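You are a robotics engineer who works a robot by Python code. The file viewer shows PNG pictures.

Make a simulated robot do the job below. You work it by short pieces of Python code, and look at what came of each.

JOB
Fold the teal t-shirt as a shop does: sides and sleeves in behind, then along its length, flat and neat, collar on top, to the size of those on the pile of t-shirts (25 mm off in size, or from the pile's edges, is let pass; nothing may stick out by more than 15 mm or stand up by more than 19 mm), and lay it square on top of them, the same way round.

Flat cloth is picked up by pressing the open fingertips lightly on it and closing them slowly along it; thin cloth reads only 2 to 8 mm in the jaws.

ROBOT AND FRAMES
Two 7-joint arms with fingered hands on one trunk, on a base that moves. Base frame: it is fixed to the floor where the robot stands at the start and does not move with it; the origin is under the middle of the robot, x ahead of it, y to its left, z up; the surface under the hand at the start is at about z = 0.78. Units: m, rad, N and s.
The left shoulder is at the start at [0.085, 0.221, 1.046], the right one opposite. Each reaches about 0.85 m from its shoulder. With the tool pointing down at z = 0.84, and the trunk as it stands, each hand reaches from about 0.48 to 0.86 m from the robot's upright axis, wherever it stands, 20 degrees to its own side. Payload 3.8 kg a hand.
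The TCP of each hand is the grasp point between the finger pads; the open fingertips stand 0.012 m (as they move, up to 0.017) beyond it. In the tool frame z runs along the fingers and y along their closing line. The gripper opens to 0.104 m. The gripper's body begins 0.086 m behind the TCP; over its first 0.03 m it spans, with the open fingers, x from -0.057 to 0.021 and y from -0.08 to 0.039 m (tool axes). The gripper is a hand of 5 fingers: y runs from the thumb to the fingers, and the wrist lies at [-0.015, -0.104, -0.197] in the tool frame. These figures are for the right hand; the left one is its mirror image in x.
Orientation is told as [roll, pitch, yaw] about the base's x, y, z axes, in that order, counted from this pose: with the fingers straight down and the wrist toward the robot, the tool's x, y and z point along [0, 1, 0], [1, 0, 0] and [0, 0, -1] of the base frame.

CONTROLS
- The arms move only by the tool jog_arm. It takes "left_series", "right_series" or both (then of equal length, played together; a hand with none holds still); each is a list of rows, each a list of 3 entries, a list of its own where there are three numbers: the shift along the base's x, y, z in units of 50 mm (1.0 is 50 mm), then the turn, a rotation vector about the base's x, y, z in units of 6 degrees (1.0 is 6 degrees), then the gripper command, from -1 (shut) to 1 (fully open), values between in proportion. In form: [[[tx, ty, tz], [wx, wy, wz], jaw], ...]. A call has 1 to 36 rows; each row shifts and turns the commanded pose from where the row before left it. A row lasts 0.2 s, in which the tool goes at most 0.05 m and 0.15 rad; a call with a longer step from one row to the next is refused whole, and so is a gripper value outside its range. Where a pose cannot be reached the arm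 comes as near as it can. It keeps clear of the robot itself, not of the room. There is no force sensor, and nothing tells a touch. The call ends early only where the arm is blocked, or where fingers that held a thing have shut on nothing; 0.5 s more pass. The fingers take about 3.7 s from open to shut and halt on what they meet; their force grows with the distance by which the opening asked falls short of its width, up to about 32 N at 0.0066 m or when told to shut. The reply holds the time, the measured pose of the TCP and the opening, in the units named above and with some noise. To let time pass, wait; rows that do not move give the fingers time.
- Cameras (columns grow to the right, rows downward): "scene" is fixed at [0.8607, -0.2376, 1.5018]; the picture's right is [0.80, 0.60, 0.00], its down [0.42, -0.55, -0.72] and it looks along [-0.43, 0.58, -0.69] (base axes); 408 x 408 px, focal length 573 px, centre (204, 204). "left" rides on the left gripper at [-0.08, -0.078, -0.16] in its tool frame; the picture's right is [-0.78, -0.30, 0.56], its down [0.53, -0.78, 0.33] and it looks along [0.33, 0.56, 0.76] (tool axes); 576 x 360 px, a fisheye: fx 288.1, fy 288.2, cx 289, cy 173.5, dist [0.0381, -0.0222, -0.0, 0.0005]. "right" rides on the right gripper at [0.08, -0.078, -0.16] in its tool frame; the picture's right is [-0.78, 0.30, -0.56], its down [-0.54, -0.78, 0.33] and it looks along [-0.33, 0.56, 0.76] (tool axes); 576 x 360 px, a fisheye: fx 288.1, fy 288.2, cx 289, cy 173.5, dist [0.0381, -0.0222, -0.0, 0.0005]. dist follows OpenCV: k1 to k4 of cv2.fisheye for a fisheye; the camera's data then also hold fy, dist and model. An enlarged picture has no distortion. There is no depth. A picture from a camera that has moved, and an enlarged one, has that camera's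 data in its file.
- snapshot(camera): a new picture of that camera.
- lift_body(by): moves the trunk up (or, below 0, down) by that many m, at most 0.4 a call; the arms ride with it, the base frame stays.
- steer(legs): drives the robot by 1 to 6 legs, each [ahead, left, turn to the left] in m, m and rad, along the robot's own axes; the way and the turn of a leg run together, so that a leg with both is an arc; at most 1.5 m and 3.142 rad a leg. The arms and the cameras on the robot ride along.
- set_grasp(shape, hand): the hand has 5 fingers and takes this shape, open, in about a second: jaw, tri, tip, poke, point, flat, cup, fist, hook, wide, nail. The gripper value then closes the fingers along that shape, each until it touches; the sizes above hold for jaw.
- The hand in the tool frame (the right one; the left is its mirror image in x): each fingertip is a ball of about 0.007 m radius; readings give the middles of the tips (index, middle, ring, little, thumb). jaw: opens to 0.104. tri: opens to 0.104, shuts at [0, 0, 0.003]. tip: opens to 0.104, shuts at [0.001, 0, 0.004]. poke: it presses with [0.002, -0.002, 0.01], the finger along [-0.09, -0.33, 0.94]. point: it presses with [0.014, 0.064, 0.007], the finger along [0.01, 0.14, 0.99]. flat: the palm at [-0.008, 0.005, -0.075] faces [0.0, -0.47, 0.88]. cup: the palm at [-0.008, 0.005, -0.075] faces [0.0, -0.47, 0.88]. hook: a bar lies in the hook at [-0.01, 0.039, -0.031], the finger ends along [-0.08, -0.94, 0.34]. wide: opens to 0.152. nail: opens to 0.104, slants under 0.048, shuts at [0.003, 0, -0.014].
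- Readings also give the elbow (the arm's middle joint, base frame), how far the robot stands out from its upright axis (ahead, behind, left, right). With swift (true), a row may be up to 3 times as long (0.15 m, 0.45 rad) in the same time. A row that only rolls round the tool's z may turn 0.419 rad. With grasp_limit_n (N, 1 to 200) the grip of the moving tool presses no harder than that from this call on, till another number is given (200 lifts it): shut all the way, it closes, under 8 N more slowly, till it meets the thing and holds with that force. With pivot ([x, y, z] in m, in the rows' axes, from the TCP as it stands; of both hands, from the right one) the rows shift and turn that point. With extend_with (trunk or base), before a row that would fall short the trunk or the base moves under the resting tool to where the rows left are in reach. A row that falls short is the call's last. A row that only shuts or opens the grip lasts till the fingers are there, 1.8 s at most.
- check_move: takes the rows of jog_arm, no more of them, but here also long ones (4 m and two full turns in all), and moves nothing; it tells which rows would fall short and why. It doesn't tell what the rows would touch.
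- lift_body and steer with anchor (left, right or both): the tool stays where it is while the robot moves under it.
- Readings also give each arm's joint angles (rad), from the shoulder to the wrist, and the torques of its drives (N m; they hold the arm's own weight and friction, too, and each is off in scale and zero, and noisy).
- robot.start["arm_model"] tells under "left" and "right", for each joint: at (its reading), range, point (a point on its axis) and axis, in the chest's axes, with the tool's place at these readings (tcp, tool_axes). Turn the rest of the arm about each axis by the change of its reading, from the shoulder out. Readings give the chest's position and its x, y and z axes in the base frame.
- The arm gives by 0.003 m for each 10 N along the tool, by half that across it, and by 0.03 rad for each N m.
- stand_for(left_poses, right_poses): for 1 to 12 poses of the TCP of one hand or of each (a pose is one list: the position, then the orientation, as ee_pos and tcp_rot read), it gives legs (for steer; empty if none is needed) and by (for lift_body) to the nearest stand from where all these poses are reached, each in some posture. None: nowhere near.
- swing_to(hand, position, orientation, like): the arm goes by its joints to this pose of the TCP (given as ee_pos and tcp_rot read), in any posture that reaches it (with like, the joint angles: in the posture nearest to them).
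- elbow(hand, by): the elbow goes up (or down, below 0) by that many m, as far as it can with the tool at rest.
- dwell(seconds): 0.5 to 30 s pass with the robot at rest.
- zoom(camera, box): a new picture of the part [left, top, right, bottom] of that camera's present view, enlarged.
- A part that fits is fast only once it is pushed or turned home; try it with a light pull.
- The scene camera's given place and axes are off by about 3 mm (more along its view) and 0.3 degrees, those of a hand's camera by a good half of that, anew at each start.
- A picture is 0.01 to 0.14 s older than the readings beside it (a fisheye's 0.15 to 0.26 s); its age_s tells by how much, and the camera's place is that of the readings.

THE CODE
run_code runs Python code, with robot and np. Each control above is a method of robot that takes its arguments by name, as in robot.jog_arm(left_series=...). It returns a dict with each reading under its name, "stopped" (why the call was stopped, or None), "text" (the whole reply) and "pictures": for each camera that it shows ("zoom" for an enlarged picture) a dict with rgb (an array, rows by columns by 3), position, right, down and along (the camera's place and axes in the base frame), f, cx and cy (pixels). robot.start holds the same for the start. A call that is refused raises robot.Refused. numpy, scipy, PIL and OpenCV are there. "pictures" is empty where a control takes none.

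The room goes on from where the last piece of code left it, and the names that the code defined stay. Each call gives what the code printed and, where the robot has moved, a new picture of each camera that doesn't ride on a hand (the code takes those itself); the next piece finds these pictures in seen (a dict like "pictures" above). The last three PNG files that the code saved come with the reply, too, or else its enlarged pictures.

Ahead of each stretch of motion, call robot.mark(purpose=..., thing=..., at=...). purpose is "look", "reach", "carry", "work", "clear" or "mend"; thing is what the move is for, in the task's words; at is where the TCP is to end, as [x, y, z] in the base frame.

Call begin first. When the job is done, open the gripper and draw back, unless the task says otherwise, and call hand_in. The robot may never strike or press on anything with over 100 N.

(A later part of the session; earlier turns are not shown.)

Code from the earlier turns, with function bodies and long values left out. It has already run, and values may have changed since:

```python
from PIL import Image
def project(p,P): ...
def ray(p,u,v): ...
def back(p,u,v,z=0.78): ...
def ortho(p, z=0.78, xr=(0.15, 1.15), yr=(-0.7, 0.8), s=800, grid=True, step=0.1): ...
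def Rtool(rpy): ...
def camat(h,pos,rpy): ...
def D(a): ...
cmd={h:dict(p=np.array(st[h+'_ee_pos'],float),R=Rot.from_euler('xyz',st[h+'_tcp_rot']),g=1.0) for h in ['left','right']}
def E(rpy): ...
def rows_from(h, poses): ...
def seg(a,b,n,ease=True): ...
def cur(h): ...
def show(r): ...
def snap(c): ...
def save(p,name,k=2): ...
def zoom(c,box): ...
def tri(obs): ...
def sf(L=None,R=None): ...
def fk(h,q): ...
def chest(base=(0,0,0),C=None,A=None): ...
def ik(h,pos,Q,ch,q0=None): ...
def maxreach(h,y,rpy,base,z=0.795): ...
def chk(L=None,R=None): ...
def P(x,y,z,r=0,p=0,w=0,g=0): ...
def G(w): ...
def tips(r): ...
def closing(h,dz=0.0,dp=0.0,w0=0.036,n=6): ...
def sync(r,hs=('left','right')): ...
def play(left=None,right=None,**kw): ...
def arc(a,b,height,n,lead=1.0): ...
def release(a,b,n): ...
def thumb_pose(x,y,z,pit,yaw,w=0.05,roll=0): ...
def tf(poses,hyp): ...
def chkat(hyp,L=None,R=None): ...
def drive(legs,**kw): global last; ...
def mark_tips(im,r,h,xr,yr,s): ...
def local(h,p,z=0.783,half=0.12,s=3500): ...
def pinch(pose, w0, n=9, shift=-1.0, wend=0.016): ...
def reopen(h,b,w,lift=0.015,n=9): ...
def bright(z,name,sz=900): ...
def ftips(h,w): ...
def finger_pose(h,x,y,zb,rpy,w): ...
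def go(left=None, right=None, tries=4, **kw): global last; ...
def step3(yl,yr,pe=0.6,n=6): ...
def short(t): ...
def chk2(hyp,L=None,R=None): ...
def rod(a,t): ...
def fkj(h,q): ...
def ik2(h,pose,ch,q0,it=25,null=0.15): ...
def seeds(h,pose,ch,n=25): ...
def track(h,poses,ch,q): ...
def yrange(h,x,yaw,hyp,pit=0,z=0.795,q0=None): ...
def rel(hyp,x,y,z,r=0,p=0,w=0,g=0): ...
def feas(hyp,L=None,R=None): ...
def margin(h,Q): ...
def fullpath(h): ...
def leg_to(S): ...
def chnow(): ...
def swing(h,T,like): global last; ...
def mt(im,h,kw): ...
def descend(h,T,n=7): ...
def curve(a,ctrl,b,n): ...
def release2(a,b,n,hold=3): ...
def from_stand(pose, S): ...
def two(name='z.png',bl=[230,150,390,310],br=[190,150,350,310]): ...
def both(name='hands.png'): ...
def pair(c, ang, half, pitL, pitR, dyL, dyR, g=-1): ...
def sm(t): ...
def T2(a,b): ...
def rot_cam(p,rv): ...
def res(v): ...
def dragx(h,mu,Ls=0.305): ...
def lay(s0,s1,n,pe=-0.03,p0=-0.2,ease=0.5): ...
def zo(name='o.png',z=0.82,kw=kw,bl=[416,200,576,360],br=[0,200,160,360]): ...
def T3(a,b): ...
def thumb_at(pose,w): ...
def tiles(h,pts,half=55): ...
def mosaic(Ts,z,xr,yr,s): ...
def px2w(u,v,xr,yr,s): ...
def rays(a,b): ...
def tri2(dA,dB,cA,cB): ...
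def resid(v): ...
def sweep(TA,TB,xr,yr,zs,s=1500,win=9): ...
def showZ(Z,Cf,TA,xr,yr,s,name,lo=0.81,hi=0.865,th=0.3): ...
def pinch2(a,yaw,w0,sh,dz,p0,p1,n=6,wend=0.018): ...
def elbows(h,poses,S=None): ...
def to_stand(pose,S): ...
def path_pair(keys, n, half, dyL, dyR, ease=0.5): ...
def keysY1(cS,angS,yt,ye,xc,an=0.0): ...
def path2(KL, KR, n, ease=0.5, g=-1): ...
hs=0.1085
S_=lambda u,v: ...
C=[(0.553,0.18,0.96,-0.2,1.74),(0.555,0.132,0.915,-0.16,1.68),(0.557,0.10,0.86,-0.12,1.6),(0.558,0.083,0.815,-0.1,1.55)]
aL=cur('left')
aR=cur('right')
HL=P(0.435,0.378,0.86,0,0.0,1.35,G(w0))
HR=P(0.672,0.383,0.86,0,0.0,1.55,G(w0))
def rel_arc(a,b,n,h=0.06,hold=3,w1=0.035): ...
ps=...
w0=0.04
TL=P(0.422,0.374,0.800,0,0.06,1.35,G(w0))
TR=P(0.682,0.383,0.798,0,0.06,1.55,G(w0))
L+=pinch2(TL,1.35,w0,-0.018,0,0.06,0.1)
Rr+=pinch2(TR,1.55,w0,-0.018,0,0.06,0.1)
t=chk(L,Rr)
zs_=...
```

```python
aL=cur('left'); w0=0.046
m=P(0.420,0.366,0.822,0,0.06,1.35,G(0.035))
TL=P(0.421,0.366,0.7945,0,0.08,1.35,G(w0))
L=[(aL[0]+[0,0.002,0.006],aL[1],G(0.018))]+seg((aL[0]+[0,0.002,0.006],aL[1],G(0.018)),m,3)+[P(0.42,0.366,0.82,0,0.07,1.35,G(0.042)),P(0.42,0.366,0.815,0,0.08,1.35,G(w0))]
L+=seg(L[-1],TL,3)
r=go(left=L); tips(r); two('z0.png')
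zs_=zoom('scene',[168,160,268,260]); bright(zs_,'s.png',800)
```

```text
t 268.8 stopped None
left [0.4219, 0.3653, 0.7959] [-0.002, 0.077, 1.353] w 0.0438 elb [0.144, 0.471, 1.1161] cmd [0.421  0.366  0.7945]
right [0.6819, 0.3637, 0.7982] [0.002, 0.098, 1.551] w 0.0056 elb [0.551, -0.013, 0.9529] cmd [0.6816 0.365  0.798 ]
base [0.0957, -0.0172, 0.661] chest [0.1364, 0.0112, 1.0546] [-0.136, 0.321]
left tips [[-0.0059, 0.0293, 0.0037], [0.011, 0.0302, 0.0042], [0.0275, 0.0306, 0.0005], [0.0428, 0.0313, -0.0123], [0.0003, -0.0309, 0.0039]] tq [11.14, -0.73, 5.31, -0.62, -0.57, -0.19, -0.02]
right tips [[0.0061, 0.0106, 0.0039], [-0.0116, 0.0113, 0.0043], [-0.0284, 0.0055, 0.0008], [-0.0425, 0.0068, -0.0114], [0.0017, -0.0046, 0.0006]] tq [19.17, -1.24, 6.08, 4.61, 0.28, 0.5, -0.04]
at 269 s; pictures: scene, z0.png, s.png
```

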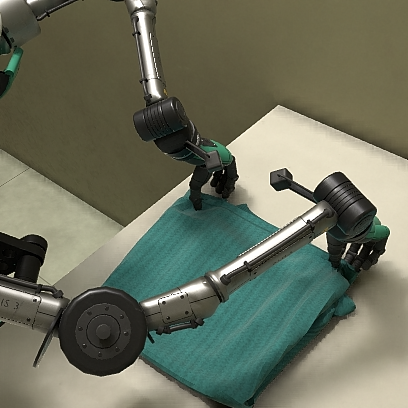

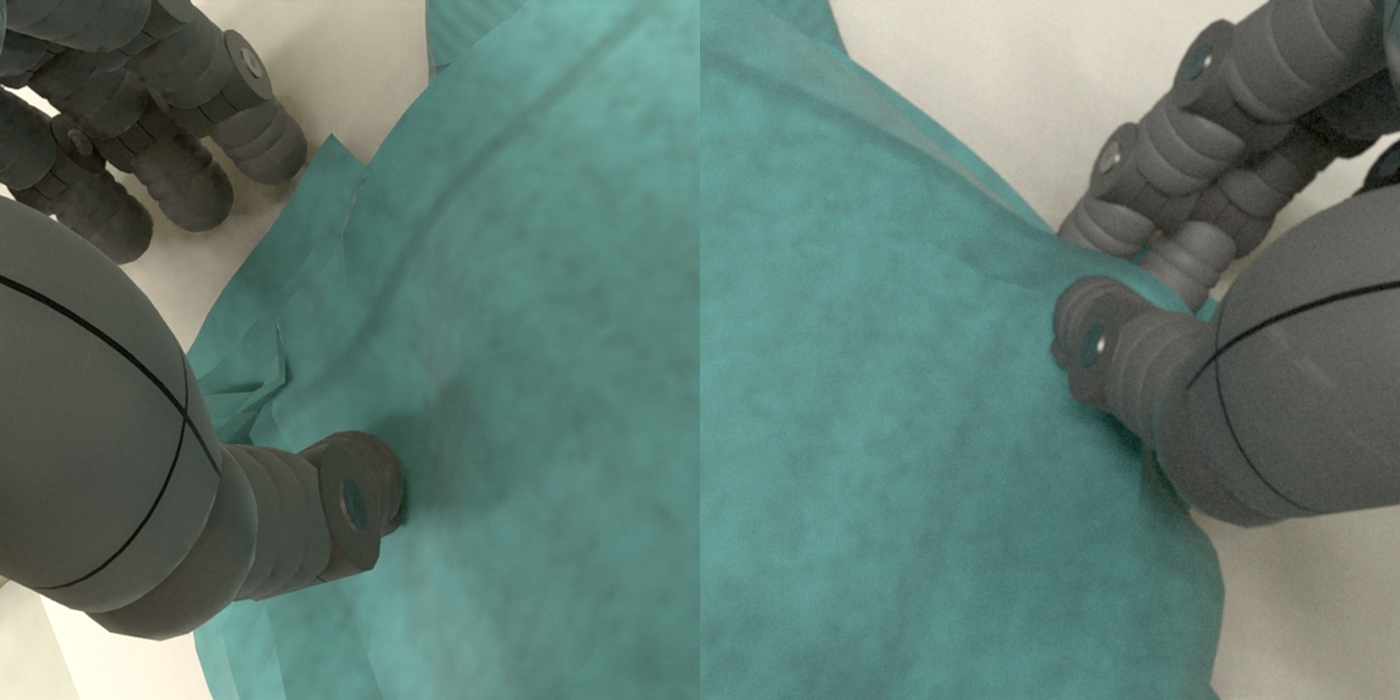

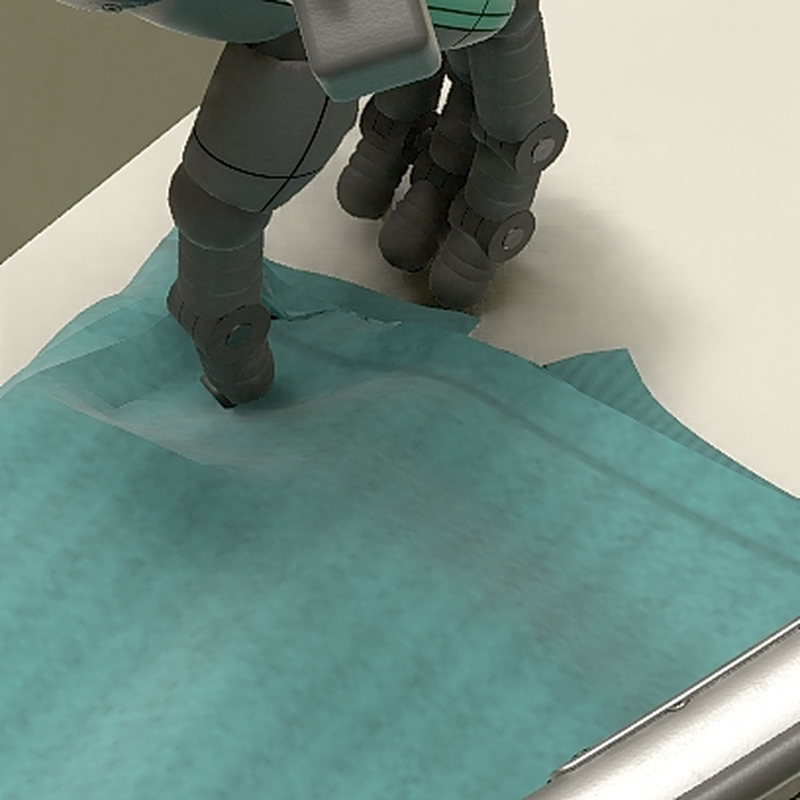

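```python
aL=cur('left')
L=pinch2(aL,1.35,0.046,-0.019,-0.001,0.08,0.03,n=7); L.append((L[-1][0]+[0,0,-0.001],L[-1][1],-1))
r=go(left=L,grasp_limit_n=14); tips(r); two('z0.png')
aL=cur('left'); aR=cur('right')
bL=P(aL[0][0]+0.003,aL[0][1]-0.012,0.865,0,-0.05,1.35,-1); bR=P(aR[0][0]-0.003,aR[0][1]-0.02,0.865,0,-0.05,1.55,-1)
robot.mark(purpose='mend',thing='hem of the teal t-shirt, to open the lengthwise fold',at=[0.68,-0.2,0.82])
r=go(left=seg(aL,bL,5),right=seg(aR,bR,5)); tips(r); two()
zs_=zoom('scene',[148,110,408,370]); bright(zs_,'s.png',1000)
```

```text
t 271.0 stopped None
left [0.418, 0.3466, 0.7943] [-0.005, 0.031, 1.353] w 0.0144 elb [0.1581, 0.4641, 1.1158] cmd [0.4168 0.3475 0.7925]
right [0.6819, 0.3638, 0.7979] [0.002, 0.098, 1.551] w 0.0056 elb [0.551, -0.013, 0.9529] cmd [0.6816 0.365  0.798 ]
base [0.0957, -0.0172, 0.661] chest [0.1365, 0.0114, 1.0546] [-0.136, 0.321]
left tips [[-0.0062, 0.0107, 0.003], [0.0106, 0.0129, 0.0029], [0.0281, 0.0091, 0.0], [0.0432, 0.0115, -0.0117], [-0.0002, -0.0045, -0.0004]] tq [10.61, -0.47, 5.41, 0.17, -0.23, -0.03, -0.02]
right tips [[0.0061, 0.0106, 0.0039], [-0.0116, 0.0113, 0.0043], [-0.0284, 0.0055, 0.0008], [-0.0425, 0.0068, -0.0114], [0.0017, -0.0046, 0.0006]] tq [19.29, -1.34, 6.26, 4.88, 0.27, 0.46, 0.0]
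t 272.5 stopped None
left [0.4206, 0.3343, 0.8659] [-0.004, -0.054, 1.351] w 0.0068 elb [0.1588, 0.4511, 1.151] cmd [0.4198 0.3355 0.865 ]
right [0.6791, 0.3436, 0.8655] [0.002, -0.052, 1.55] w 0.0048 elb [0.5691, -0.0592, 0.954] cmd [0.6786 0.345  0.865 ]
base [0.0957, -0.0172, 0.661] chest [0.1365, 0.011, 1.0565] [-0.136, 0.321]
left tips [[-0.0059, 0.0119, 0.0038], [0.0106, 0.008, 0.0023], [0.0276, 0.006, 0.0011], [0.043, 0.0078, -0.0126], [-0.0003, -0.0026, -0.0004]] tq [11.2, 1.01, 5.87, -1.35, -0.67, -0.51, 0.05]
right tips [[0.0061, 0.0106, 0.0039], [-0.0111, 0.0105, 0.0031], [-0.028, 0.005, 0.0001], [-0.0425, 0.0068, -0.0114], [0.0017, -0.0046, 0.0006]] tq [18.69, -1.01, 7.21, 4.36, 0.31, 0.64, -0.03]
at 273 s; pictures: scene, z0.png, z.png, s.png
```

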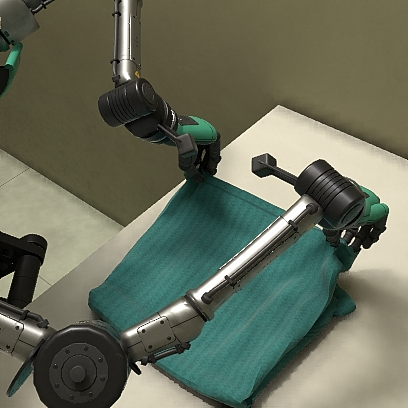

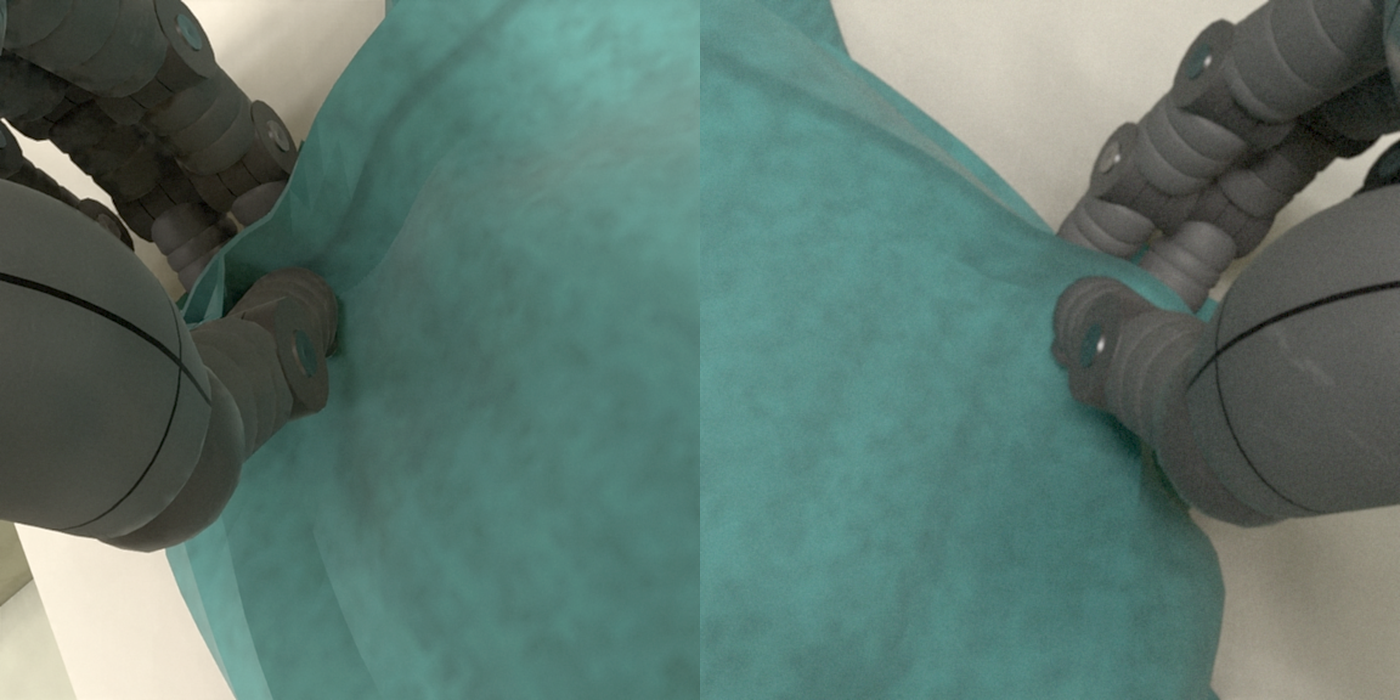

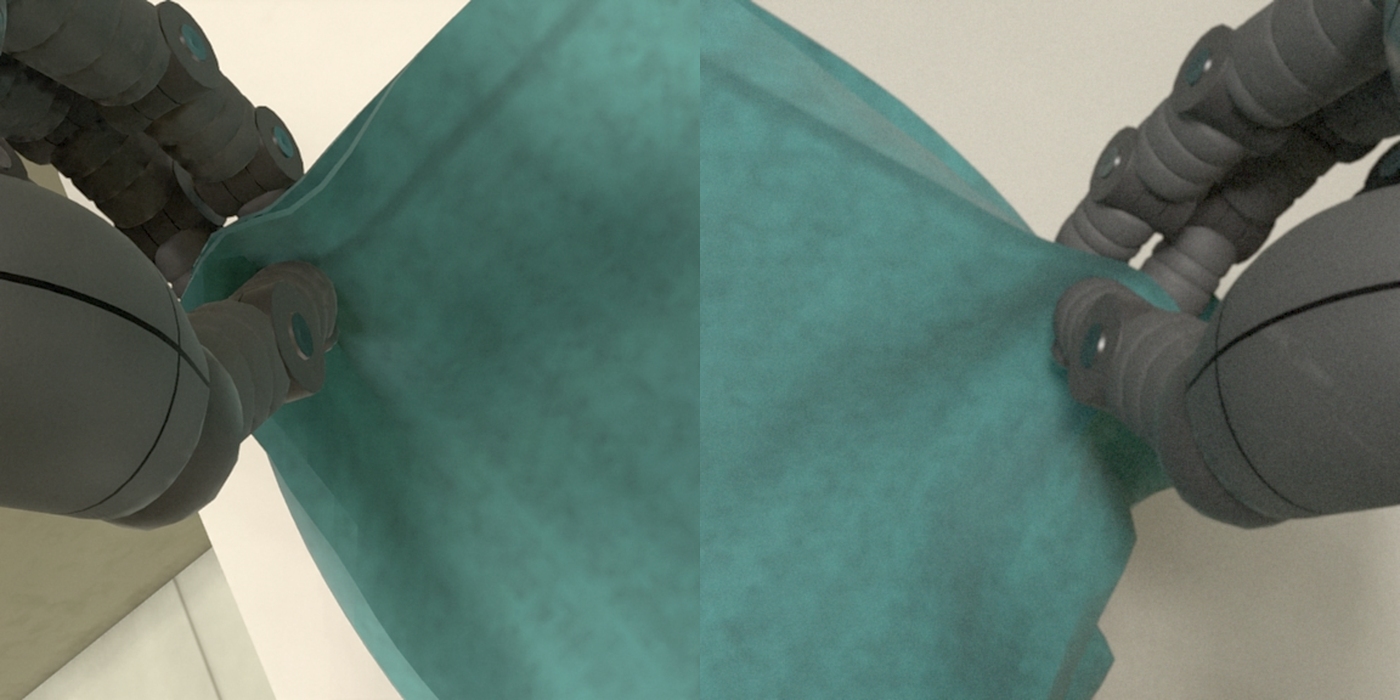

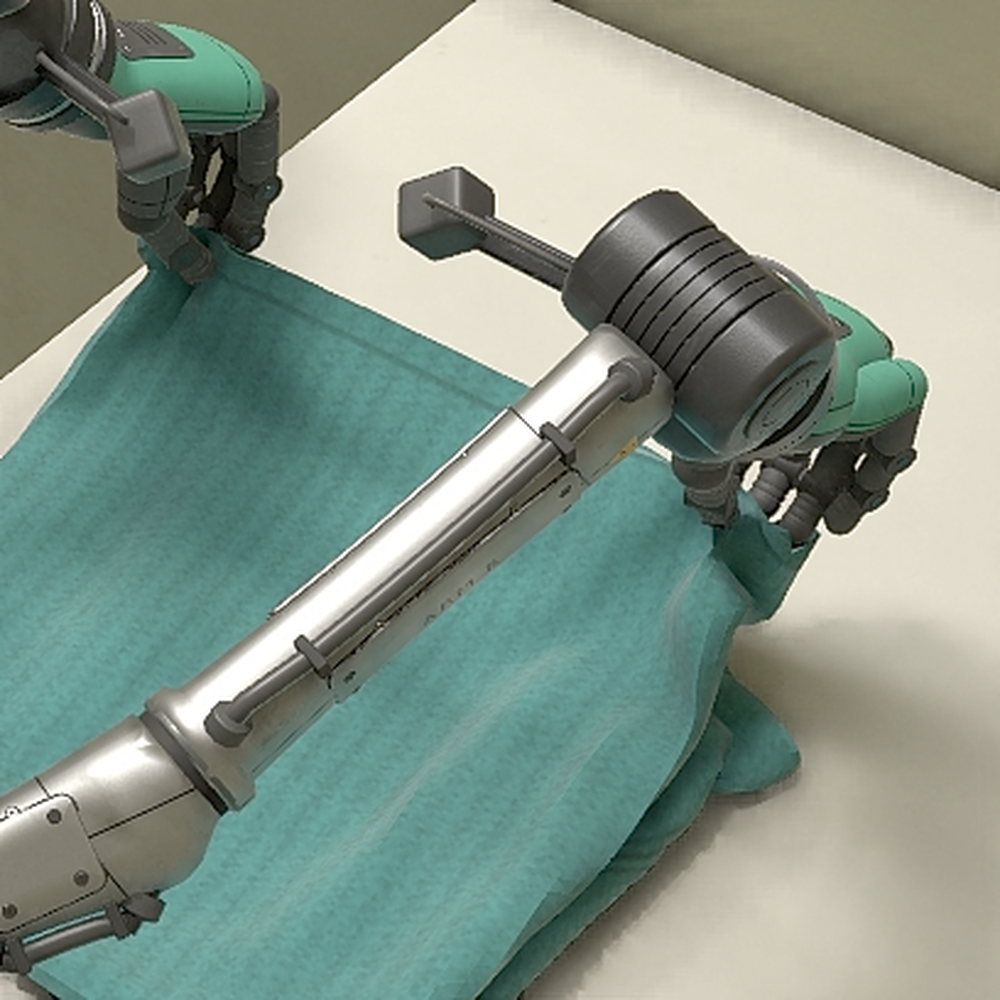

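```python
aL=cur('left'); aR=cur('right')
KL=[(*aL[0],-0.05,1.35),(0.425,0.29,0.94,-0.1,1.28),(0.43,0.20,1.0,-0.12,1.15)]
KR=[(*aR[0],-0.05,1.55),(0.684,0.29,0.94,-0.1,1.52),(0.689,0.20,1.0,-0.12,1.48)]
L,Rr=path2(KL,KR,10); print(chk(L,Rr))
S6=(0.0957,-0.255,0.661); dy=S6[1]+0.0172
KL2=[(0.43,0.20+dy,1.0,-0.12,1.15),(0.43,-0.11,0.94,-0.1,1.05),(0.43,-0.16,0.87,-0.05,1.0),(0.43,-0.185,0.812,0.0,1.0)]
KR2=[(0.689,0.20+dy,1.0,-0.12,1.48),(0.689,-0.11,0.94,-0.1,1.42),(0.689,-0.16,0.87,-0.05,1.4),(0.689,-0.185,0.812,0.0,1.4)]
L2,R2=path2(KL2,KR2,12)
print(chk(L+tf(L2,S6),Rr+tf(R2,S6)))
print(elbows('right',[to_stand(p,S6) for p in Rr[::3]]+R2[::2],S6))
```

```text
every row is in reach
left hand would fall short: row 18, 19, 20, 21, 22 (row 18: the arm would meet the other arm; short by 0.016 m and 0.017 rad; the last pose is in reach with the trunk moved by 0.05 m; with extend_with the robot looks for a place from which the rows are in reach)
[([0.57, -0.3, 0.96], np.float64(0.0)), ([0.58, -0.33, 0.97], np.float64(0.0)), ([0.59, -0.37, 0.98], np.float64(0.0)), ([0.59, -0.41, 0.98], np.float64(0.0)), ([0.59, -0.42, 0.98], np.float64(0.0)), ([0.58, -0.45, 0.97], np.float64(0.0)), ([0.56, -0.5, 0.97], np.float64(0.0)), ([0.54, -0.54, 0.98], np.float64(0.0)), ([0.52, -0.56, 0.99], np.float64(0.0)), ([0.52, -0.57, 0.99], np.float64(0.0))]
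at 273 s; pictures: scene
```

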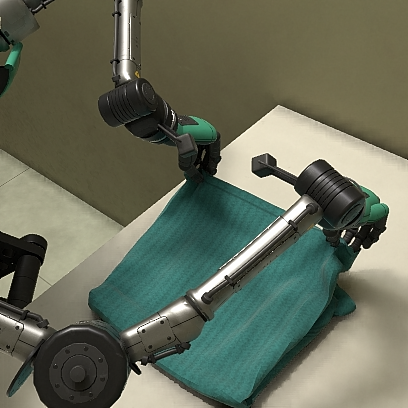

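```python
for ye,yl,yr_,xb in [(-0.165,1.0,1.4,0.0957),(-0.165,0.9,1.4,0.0957),(-0.15,1.0,1.4,0.0957),(-0.175,0.85,1.3,0.0957),(-0.175,0.75,1.2,0.0957)]:
    S6=(xb,-0.26,0.661); dy=S6[1]+0.0172
    KL2=[(0.43,0.20+dy,1.0,-0.12,1.15),(0.43,0.5*(0.2+dy+ye)+0.0,0.945,-0.1,0.5*(1.15+yl)),(0.43,ye+0.02,0.87,-0.03,yl),(0.43,ye,0.812,0.05,yl)]
    KR2=[(0.689,0.20+dy,1.0,-0.12,1.48),(0.689,0.5*(0.2+dy+ye)+0.0,0.945,-0.1,0.5*(1.48+yr_)),(0.689,ye+0.02,0.87,-0.03,yr_),(0.689,ye,0.812,0.05,yr_)]
    L2,R2=path2(KL2,KR2,12)
    print(ye,yl,yr_,chk(L+tf(L2,S6),Rr+tf(R2,S6))[:150])
```

```text
-0.165 1.0 1.4 every row is in reach
-0.165 0.9 1.4 every row is in reach
-0.15 1.0 1.4 every row is in reach
-0.175 0.85 1.3 every row is in reach
-0.175 0.75 1.2 every row is in reach
at 273 s; pictures: scene
```

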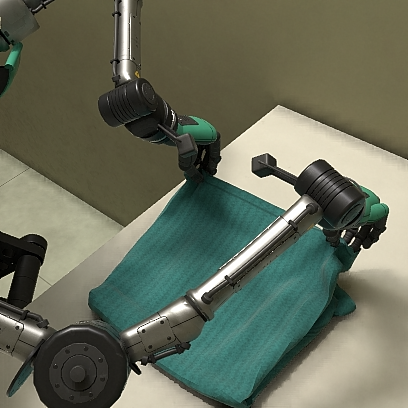

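```python
S6=(0.0957,-0.26,0.661)
r=go(left=L,right=Rr)
r=drive([leg_to(S6)])
for h in ['left','right']: cmd[h]['g']=-1
aL=cur('left'); aR=cur('right'); ye=-0.17; yl=0.95; yr_=1.38
KL2=[(*aL[0],-0.12,1.15),(0.43,-0.105,0.945,-0.1,1.05),(0.43,ye+0.02,0.87,-0.03,yl),(0.43,ye,0.812,0.05,yl)]
KR2=[(*aR[0],-0.12,1.48),(0.689,-0.105,0.945,-0.1,1.43),(0.689,ye+0.02,0.87,-0.03,yr_),(0.689,ye,0.812,0.05,yr_)]
L2,R2=path2(KL2,KR2,12); t=chk(L2,R2); print(t)
if 'every row' in t: r=go(left=L2,right=R2)
pl_,pr_=both(); ps=snap('scene'); zs_=zoom('scene',[108,130,408,408]); bright(zs_,'s.png',1000)
ortho(ps,z=0.79,xr=(0.33,0.8),yr=(-0.08,0.48),s=1800,step=0.05).save('o.png')
```

```text
t 275.6 stopped None
left [0.4302, 0.1991, 1.0004] [0.004, -0.12, 1.149] w 0.0048 elb [0.186, 0.359, 1.2449] cmd [0.43 0.2  1.  ]
right [0.689, 0.1987, 1.0003] [-0.003, -0.118, 1.485] w 0.0046 elb [0.587, -0.168, 0.983] cmd [0.689 0.2   1.   ]
base [0.0957, -0.0172, 0.661] chest [0.1366, 0.0111, 1.0565] [-0.136, 0.321]
t 278.1 stopped None
left [0.4298, -0.0447, 1.0012] [-0.003, -0.122, 1.152] w 0.0048 elb [0.1848, 0.115, 1.245] cmd [ 0.4298 -0.0447  1.0012]
right [0.6884, -0.0445, 1.0001] [-0.003, -0.119, 1.487] w 0.0046 elb [0.587, -0.4109, 0.9829] cmd [ 0.6884 -0.0445  1.0001]
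base [0.1003, -0.2616, 0.668] chest [0.1356, -0.2331, 1.0565] [-0.137, 0.32]
every row is in reach
t 281.0 stopped None
left [0.4297, -0.1696, 0.8115] [-0.003, 0.049, 0.953] w 0.0048 elb [0.2981, 0.08, 1.0741] cmd [ 0.43  -0.17   0.812]
right [0.6885, -0.1695, 0.812] [-0.002, 0.049, 1.382] w 0.0046 elb [0.529, -0.5519, 0.969] cmd [ 0.689 -0.17   0.812]
base [0.1002, -0.2613, 0.668] chest [0.1354, -0.2323, 1.0569] [-0.137, 0.32]
at 281 s; pictures: scene, hands.png, s.png, o.png
```

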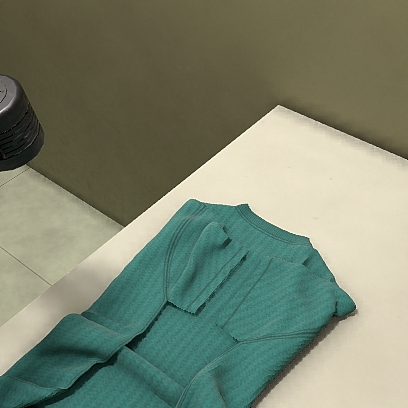

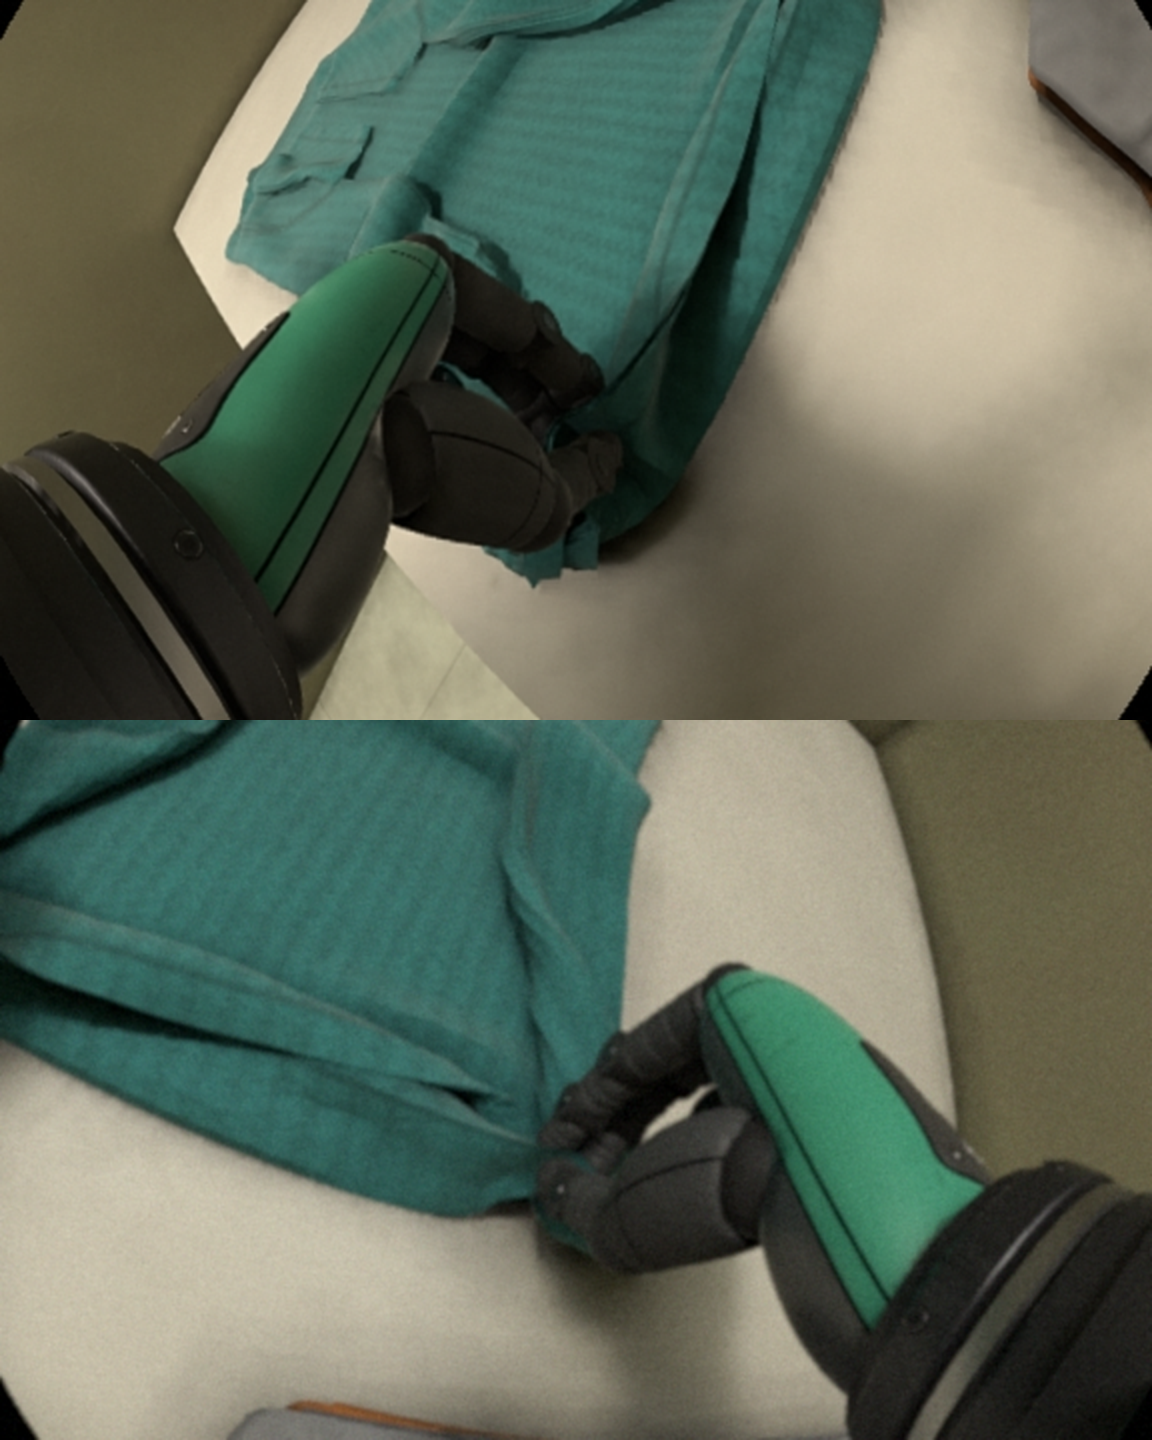

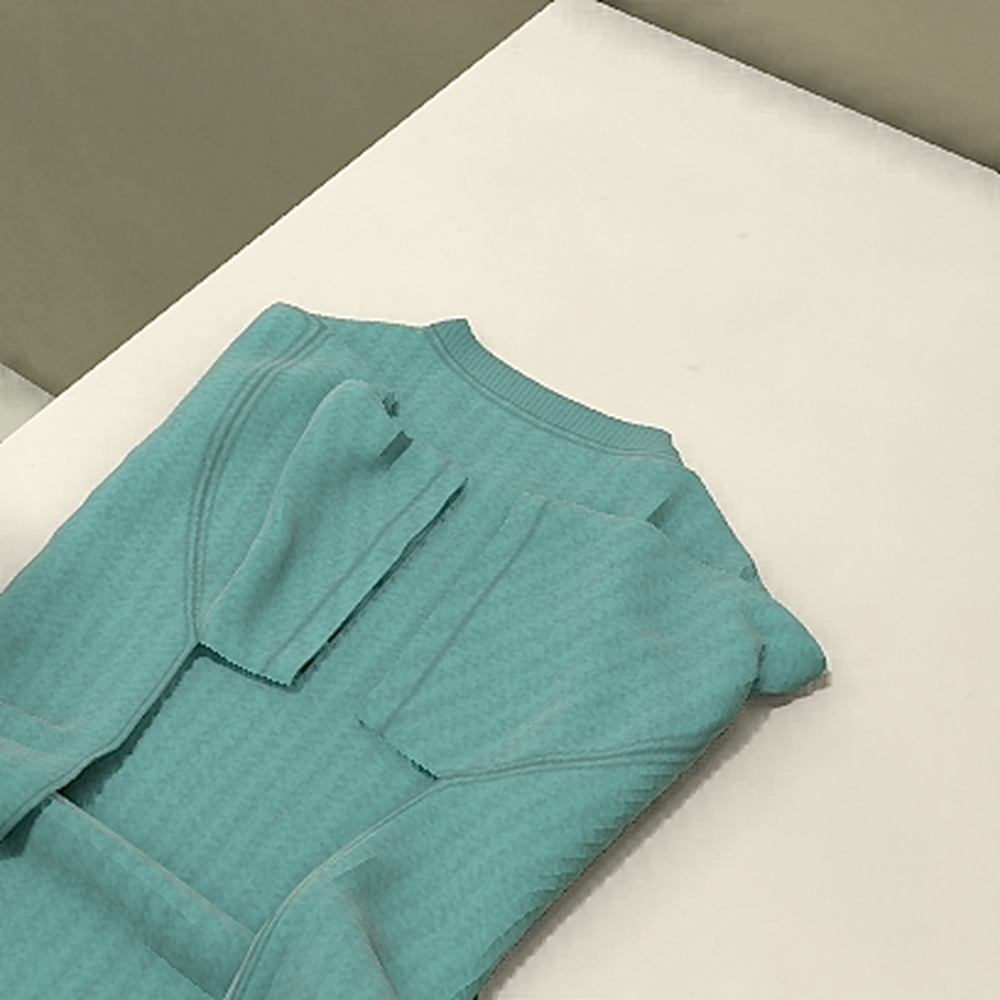

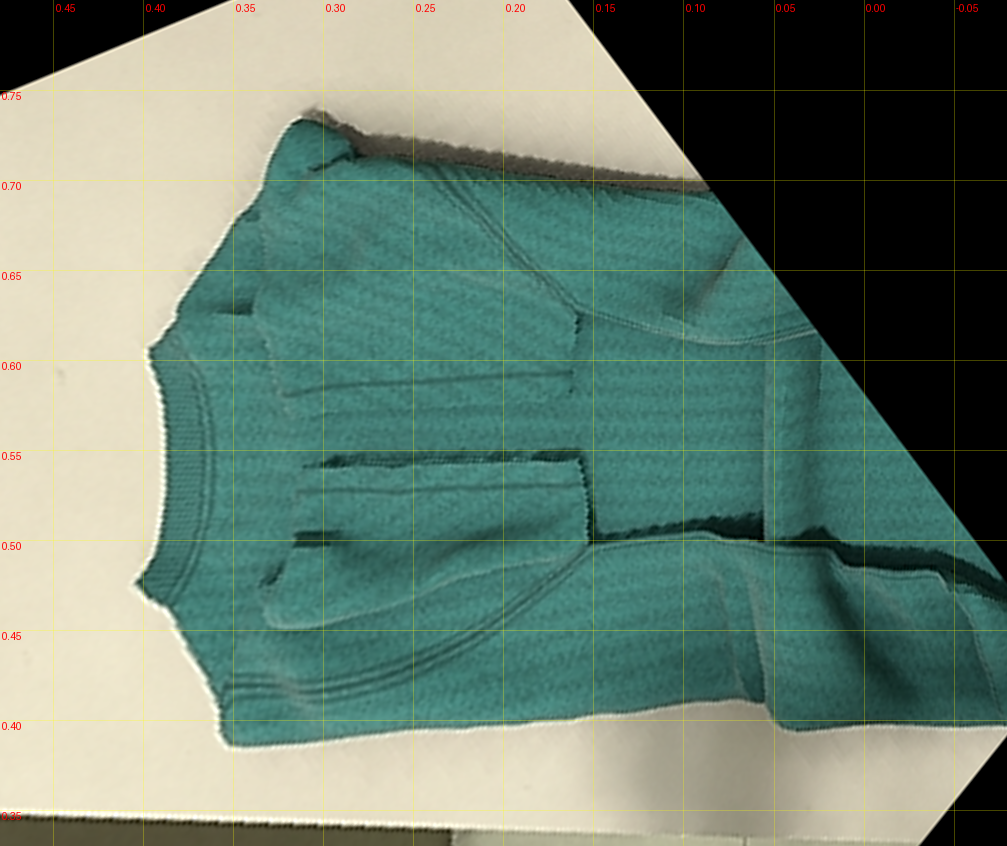

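```python
r=drive([leg_to((0.10,-0.312,0.668))])
for h in ['left','right']: cmd[h]['g']=-1
pl_,pr_=both(); two(bl=[200,120,440,360],br=[140,120,380,360])
```

```text
t 282.1 stopped None
left [0.4294, -0.216, 0.8111] [-0.006, 0.05, 0.955] w 0.0048 elb [0.2978, 0.0309, 1.0739] cmd [ 0.4294 -0.216   0.8111]
right [0.6881, -0.2163, 0.8114] [-0.002, 0.052, 1.384] w 0.0046 elb [0.5291, -0.601, 0.969] cmd [ 0.6881 -0.2163  0.8114]
base [0.0965, -0.3128, 0.66] chest [0.1349, -0.279, 1.0568] [-0.137, 0.319]
at 283 s; pictures: scene, hands.png, z.png
```

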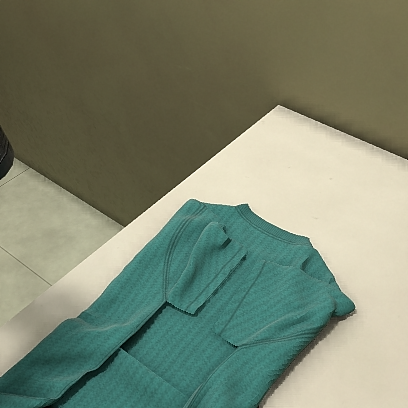

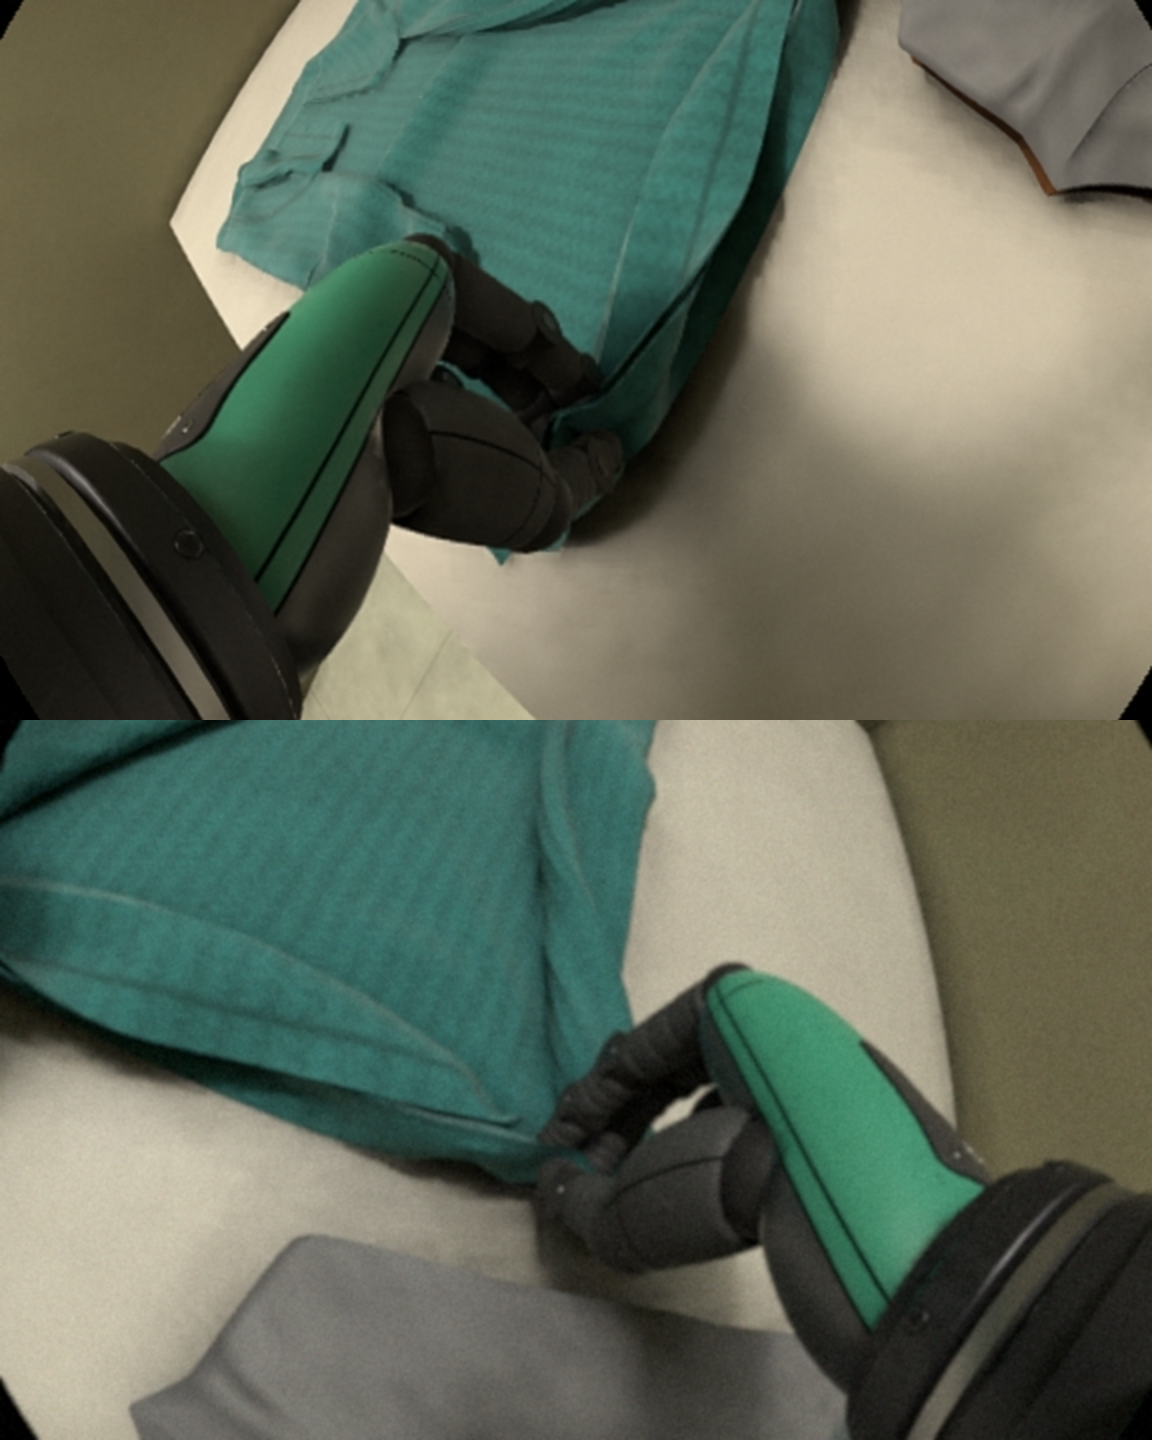

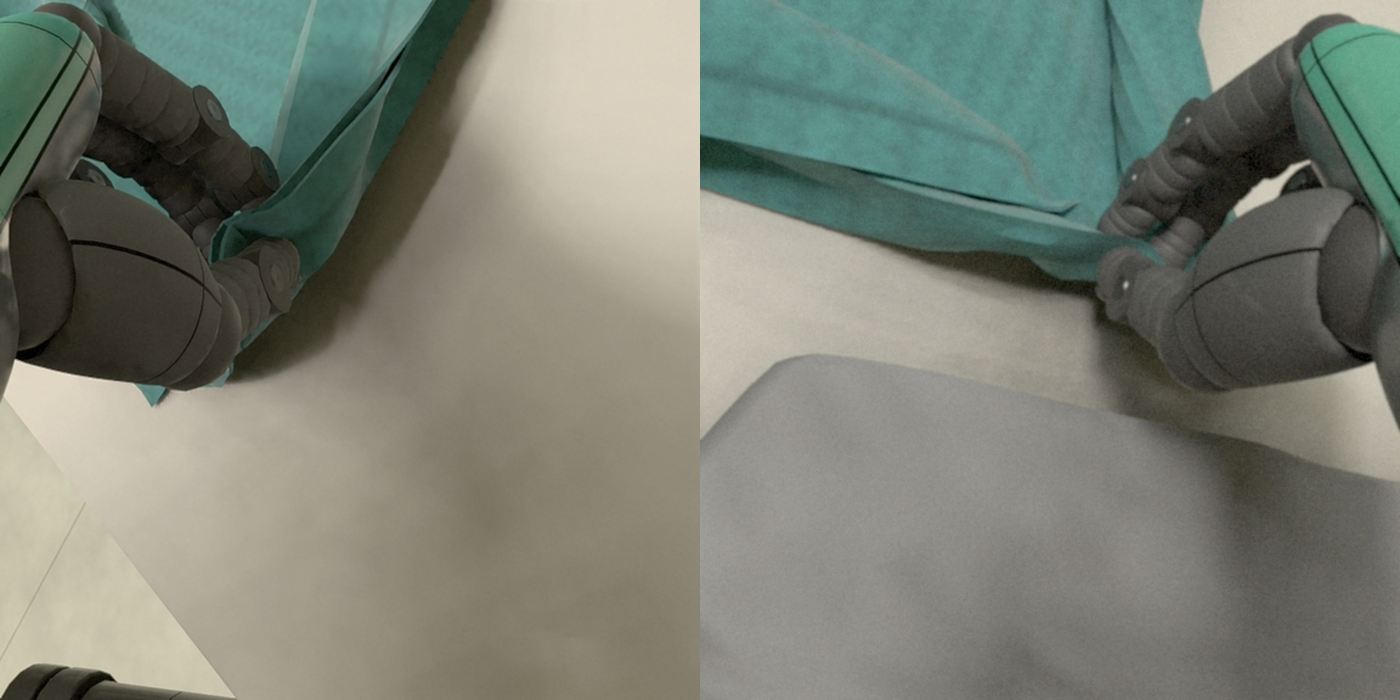

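```python
aL=cur('left'); aR=cur('right')
def relA(a,yaw0,yaw1,dyt):
    o=[]
    for dy,dz,w,f in [(0,0,0.016,0),(-0.004,-0.002,0.022,0.2),(-0.009,-0.003,0.026,0.4),(-0.016,0.0,0.028,0.7),(-0.022,0.012,0.028,1),(-0.022,0.035,0.03,1)]:
        o.append((a[0]+[0,dy*dyt,dz],E([0,0.05+0.08*f,yaw0+(yaw1-yaw0)*f]),G(w)))
    return o
L=relA(aL,0.955,0.78,1.0); Rr=relA(aR,1.384,1.3,0.9)
UL=P(0.425,-0.02,0.93,0,0,1.25,G(0.045)); UR=P(0.70,-0.05,0.93,0,0,1.4,G(0.045))
L+=curve(L[-1],L[-1][0]+[0,0,0.08],UL,9); Rr+=curve(Rr[-1],Rr[-1][0]+[0,0,0.08],UR,9)
t=chk(L,Rr); print(t); print(elbows('right',Rr[::2]))
if 'every row' in t:
    robot.mark(purpose='clear',thing='hem of the teal t-shirt',at=[0.70,-0.05,0.93])
    r=go(left=L,right=Rr); pl_,pr_=both('h0.png')
    S7=(0.10,0.02,0.64)
    robot.mark(purpose='mend',thing='rucked far shoulder of the teal t-shirt',at=[0.72,0.32,0.80])
    r=drive([leg_to(S7)])
    pl_,pr_=both(); ps=snap('scene')
    kw=dict(xr=(0.34,0.8),yr=(0.1,0.46),s=1900,step=0.02)
    zL,zR=zo(z=0.79,kw=kw,bl=[250,20,560,330],br=[20,20,330,330])
```

```text
every row is in reach
[([0.53, -0.6, 0.97], np.float64(0.0)), ([0.53, -0.6, 0.97], np.float64(0.0)), ([0.53, -0.6, 0.98], np.float64(0.0)), ([0.53, -0.6, 0.98], np.float64(0.0)), ([0.54, -0.58, 0.98], np.float64(0.0)), ([0.56, -0.53, 0.96], np.float64(0.0)), ([0.58, -0.47, 0.96], np.float64(0.0)), ([0.58, -0.42, 0.96], np.float64(0.0))]
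t 286.4 stopped None
left [0.4248, -0.0223, 0.9303] [0.002, 0.001, 1.244] w 0.0446 elb [0.169, 0.131, 1.1879] cmd [ 0.425 -0.02   0.93 ]
right [0.6999, -0.0528, 0.9299] [0.004, 0.004, 1.4] w 0.0436 elb [0.5831, -0.421, 0.9661] cmd [ 0.7  -0.05  0.93]
base [0.0964, -0.3133, 0.66] chest [0.1347, -0.2821, 1.057] [-0.137, 0.319]
t 289.1 stopped None
left [0.432, 0.304, 0.9297] [0.004, 0.0, 1.225] w 0.0446 elb [0.18, 0.462, 1.1891] cmd [0.432  0.304  0.9297]
right [0.7065, 0.2684, 0.9296] [0.002, 0.002, 1.377] w 0.0436 elb [0.581, -0.098, 0.9663] cmd [0.7065 0.2684 0.9296]
base [0.0991, 0.0219, 0.638] chest [0.1367, 0.0508, 1.0568] [-0.137, 0.319]
at 289 s; pictures: scene, h0.png, hands.png, o.png
```

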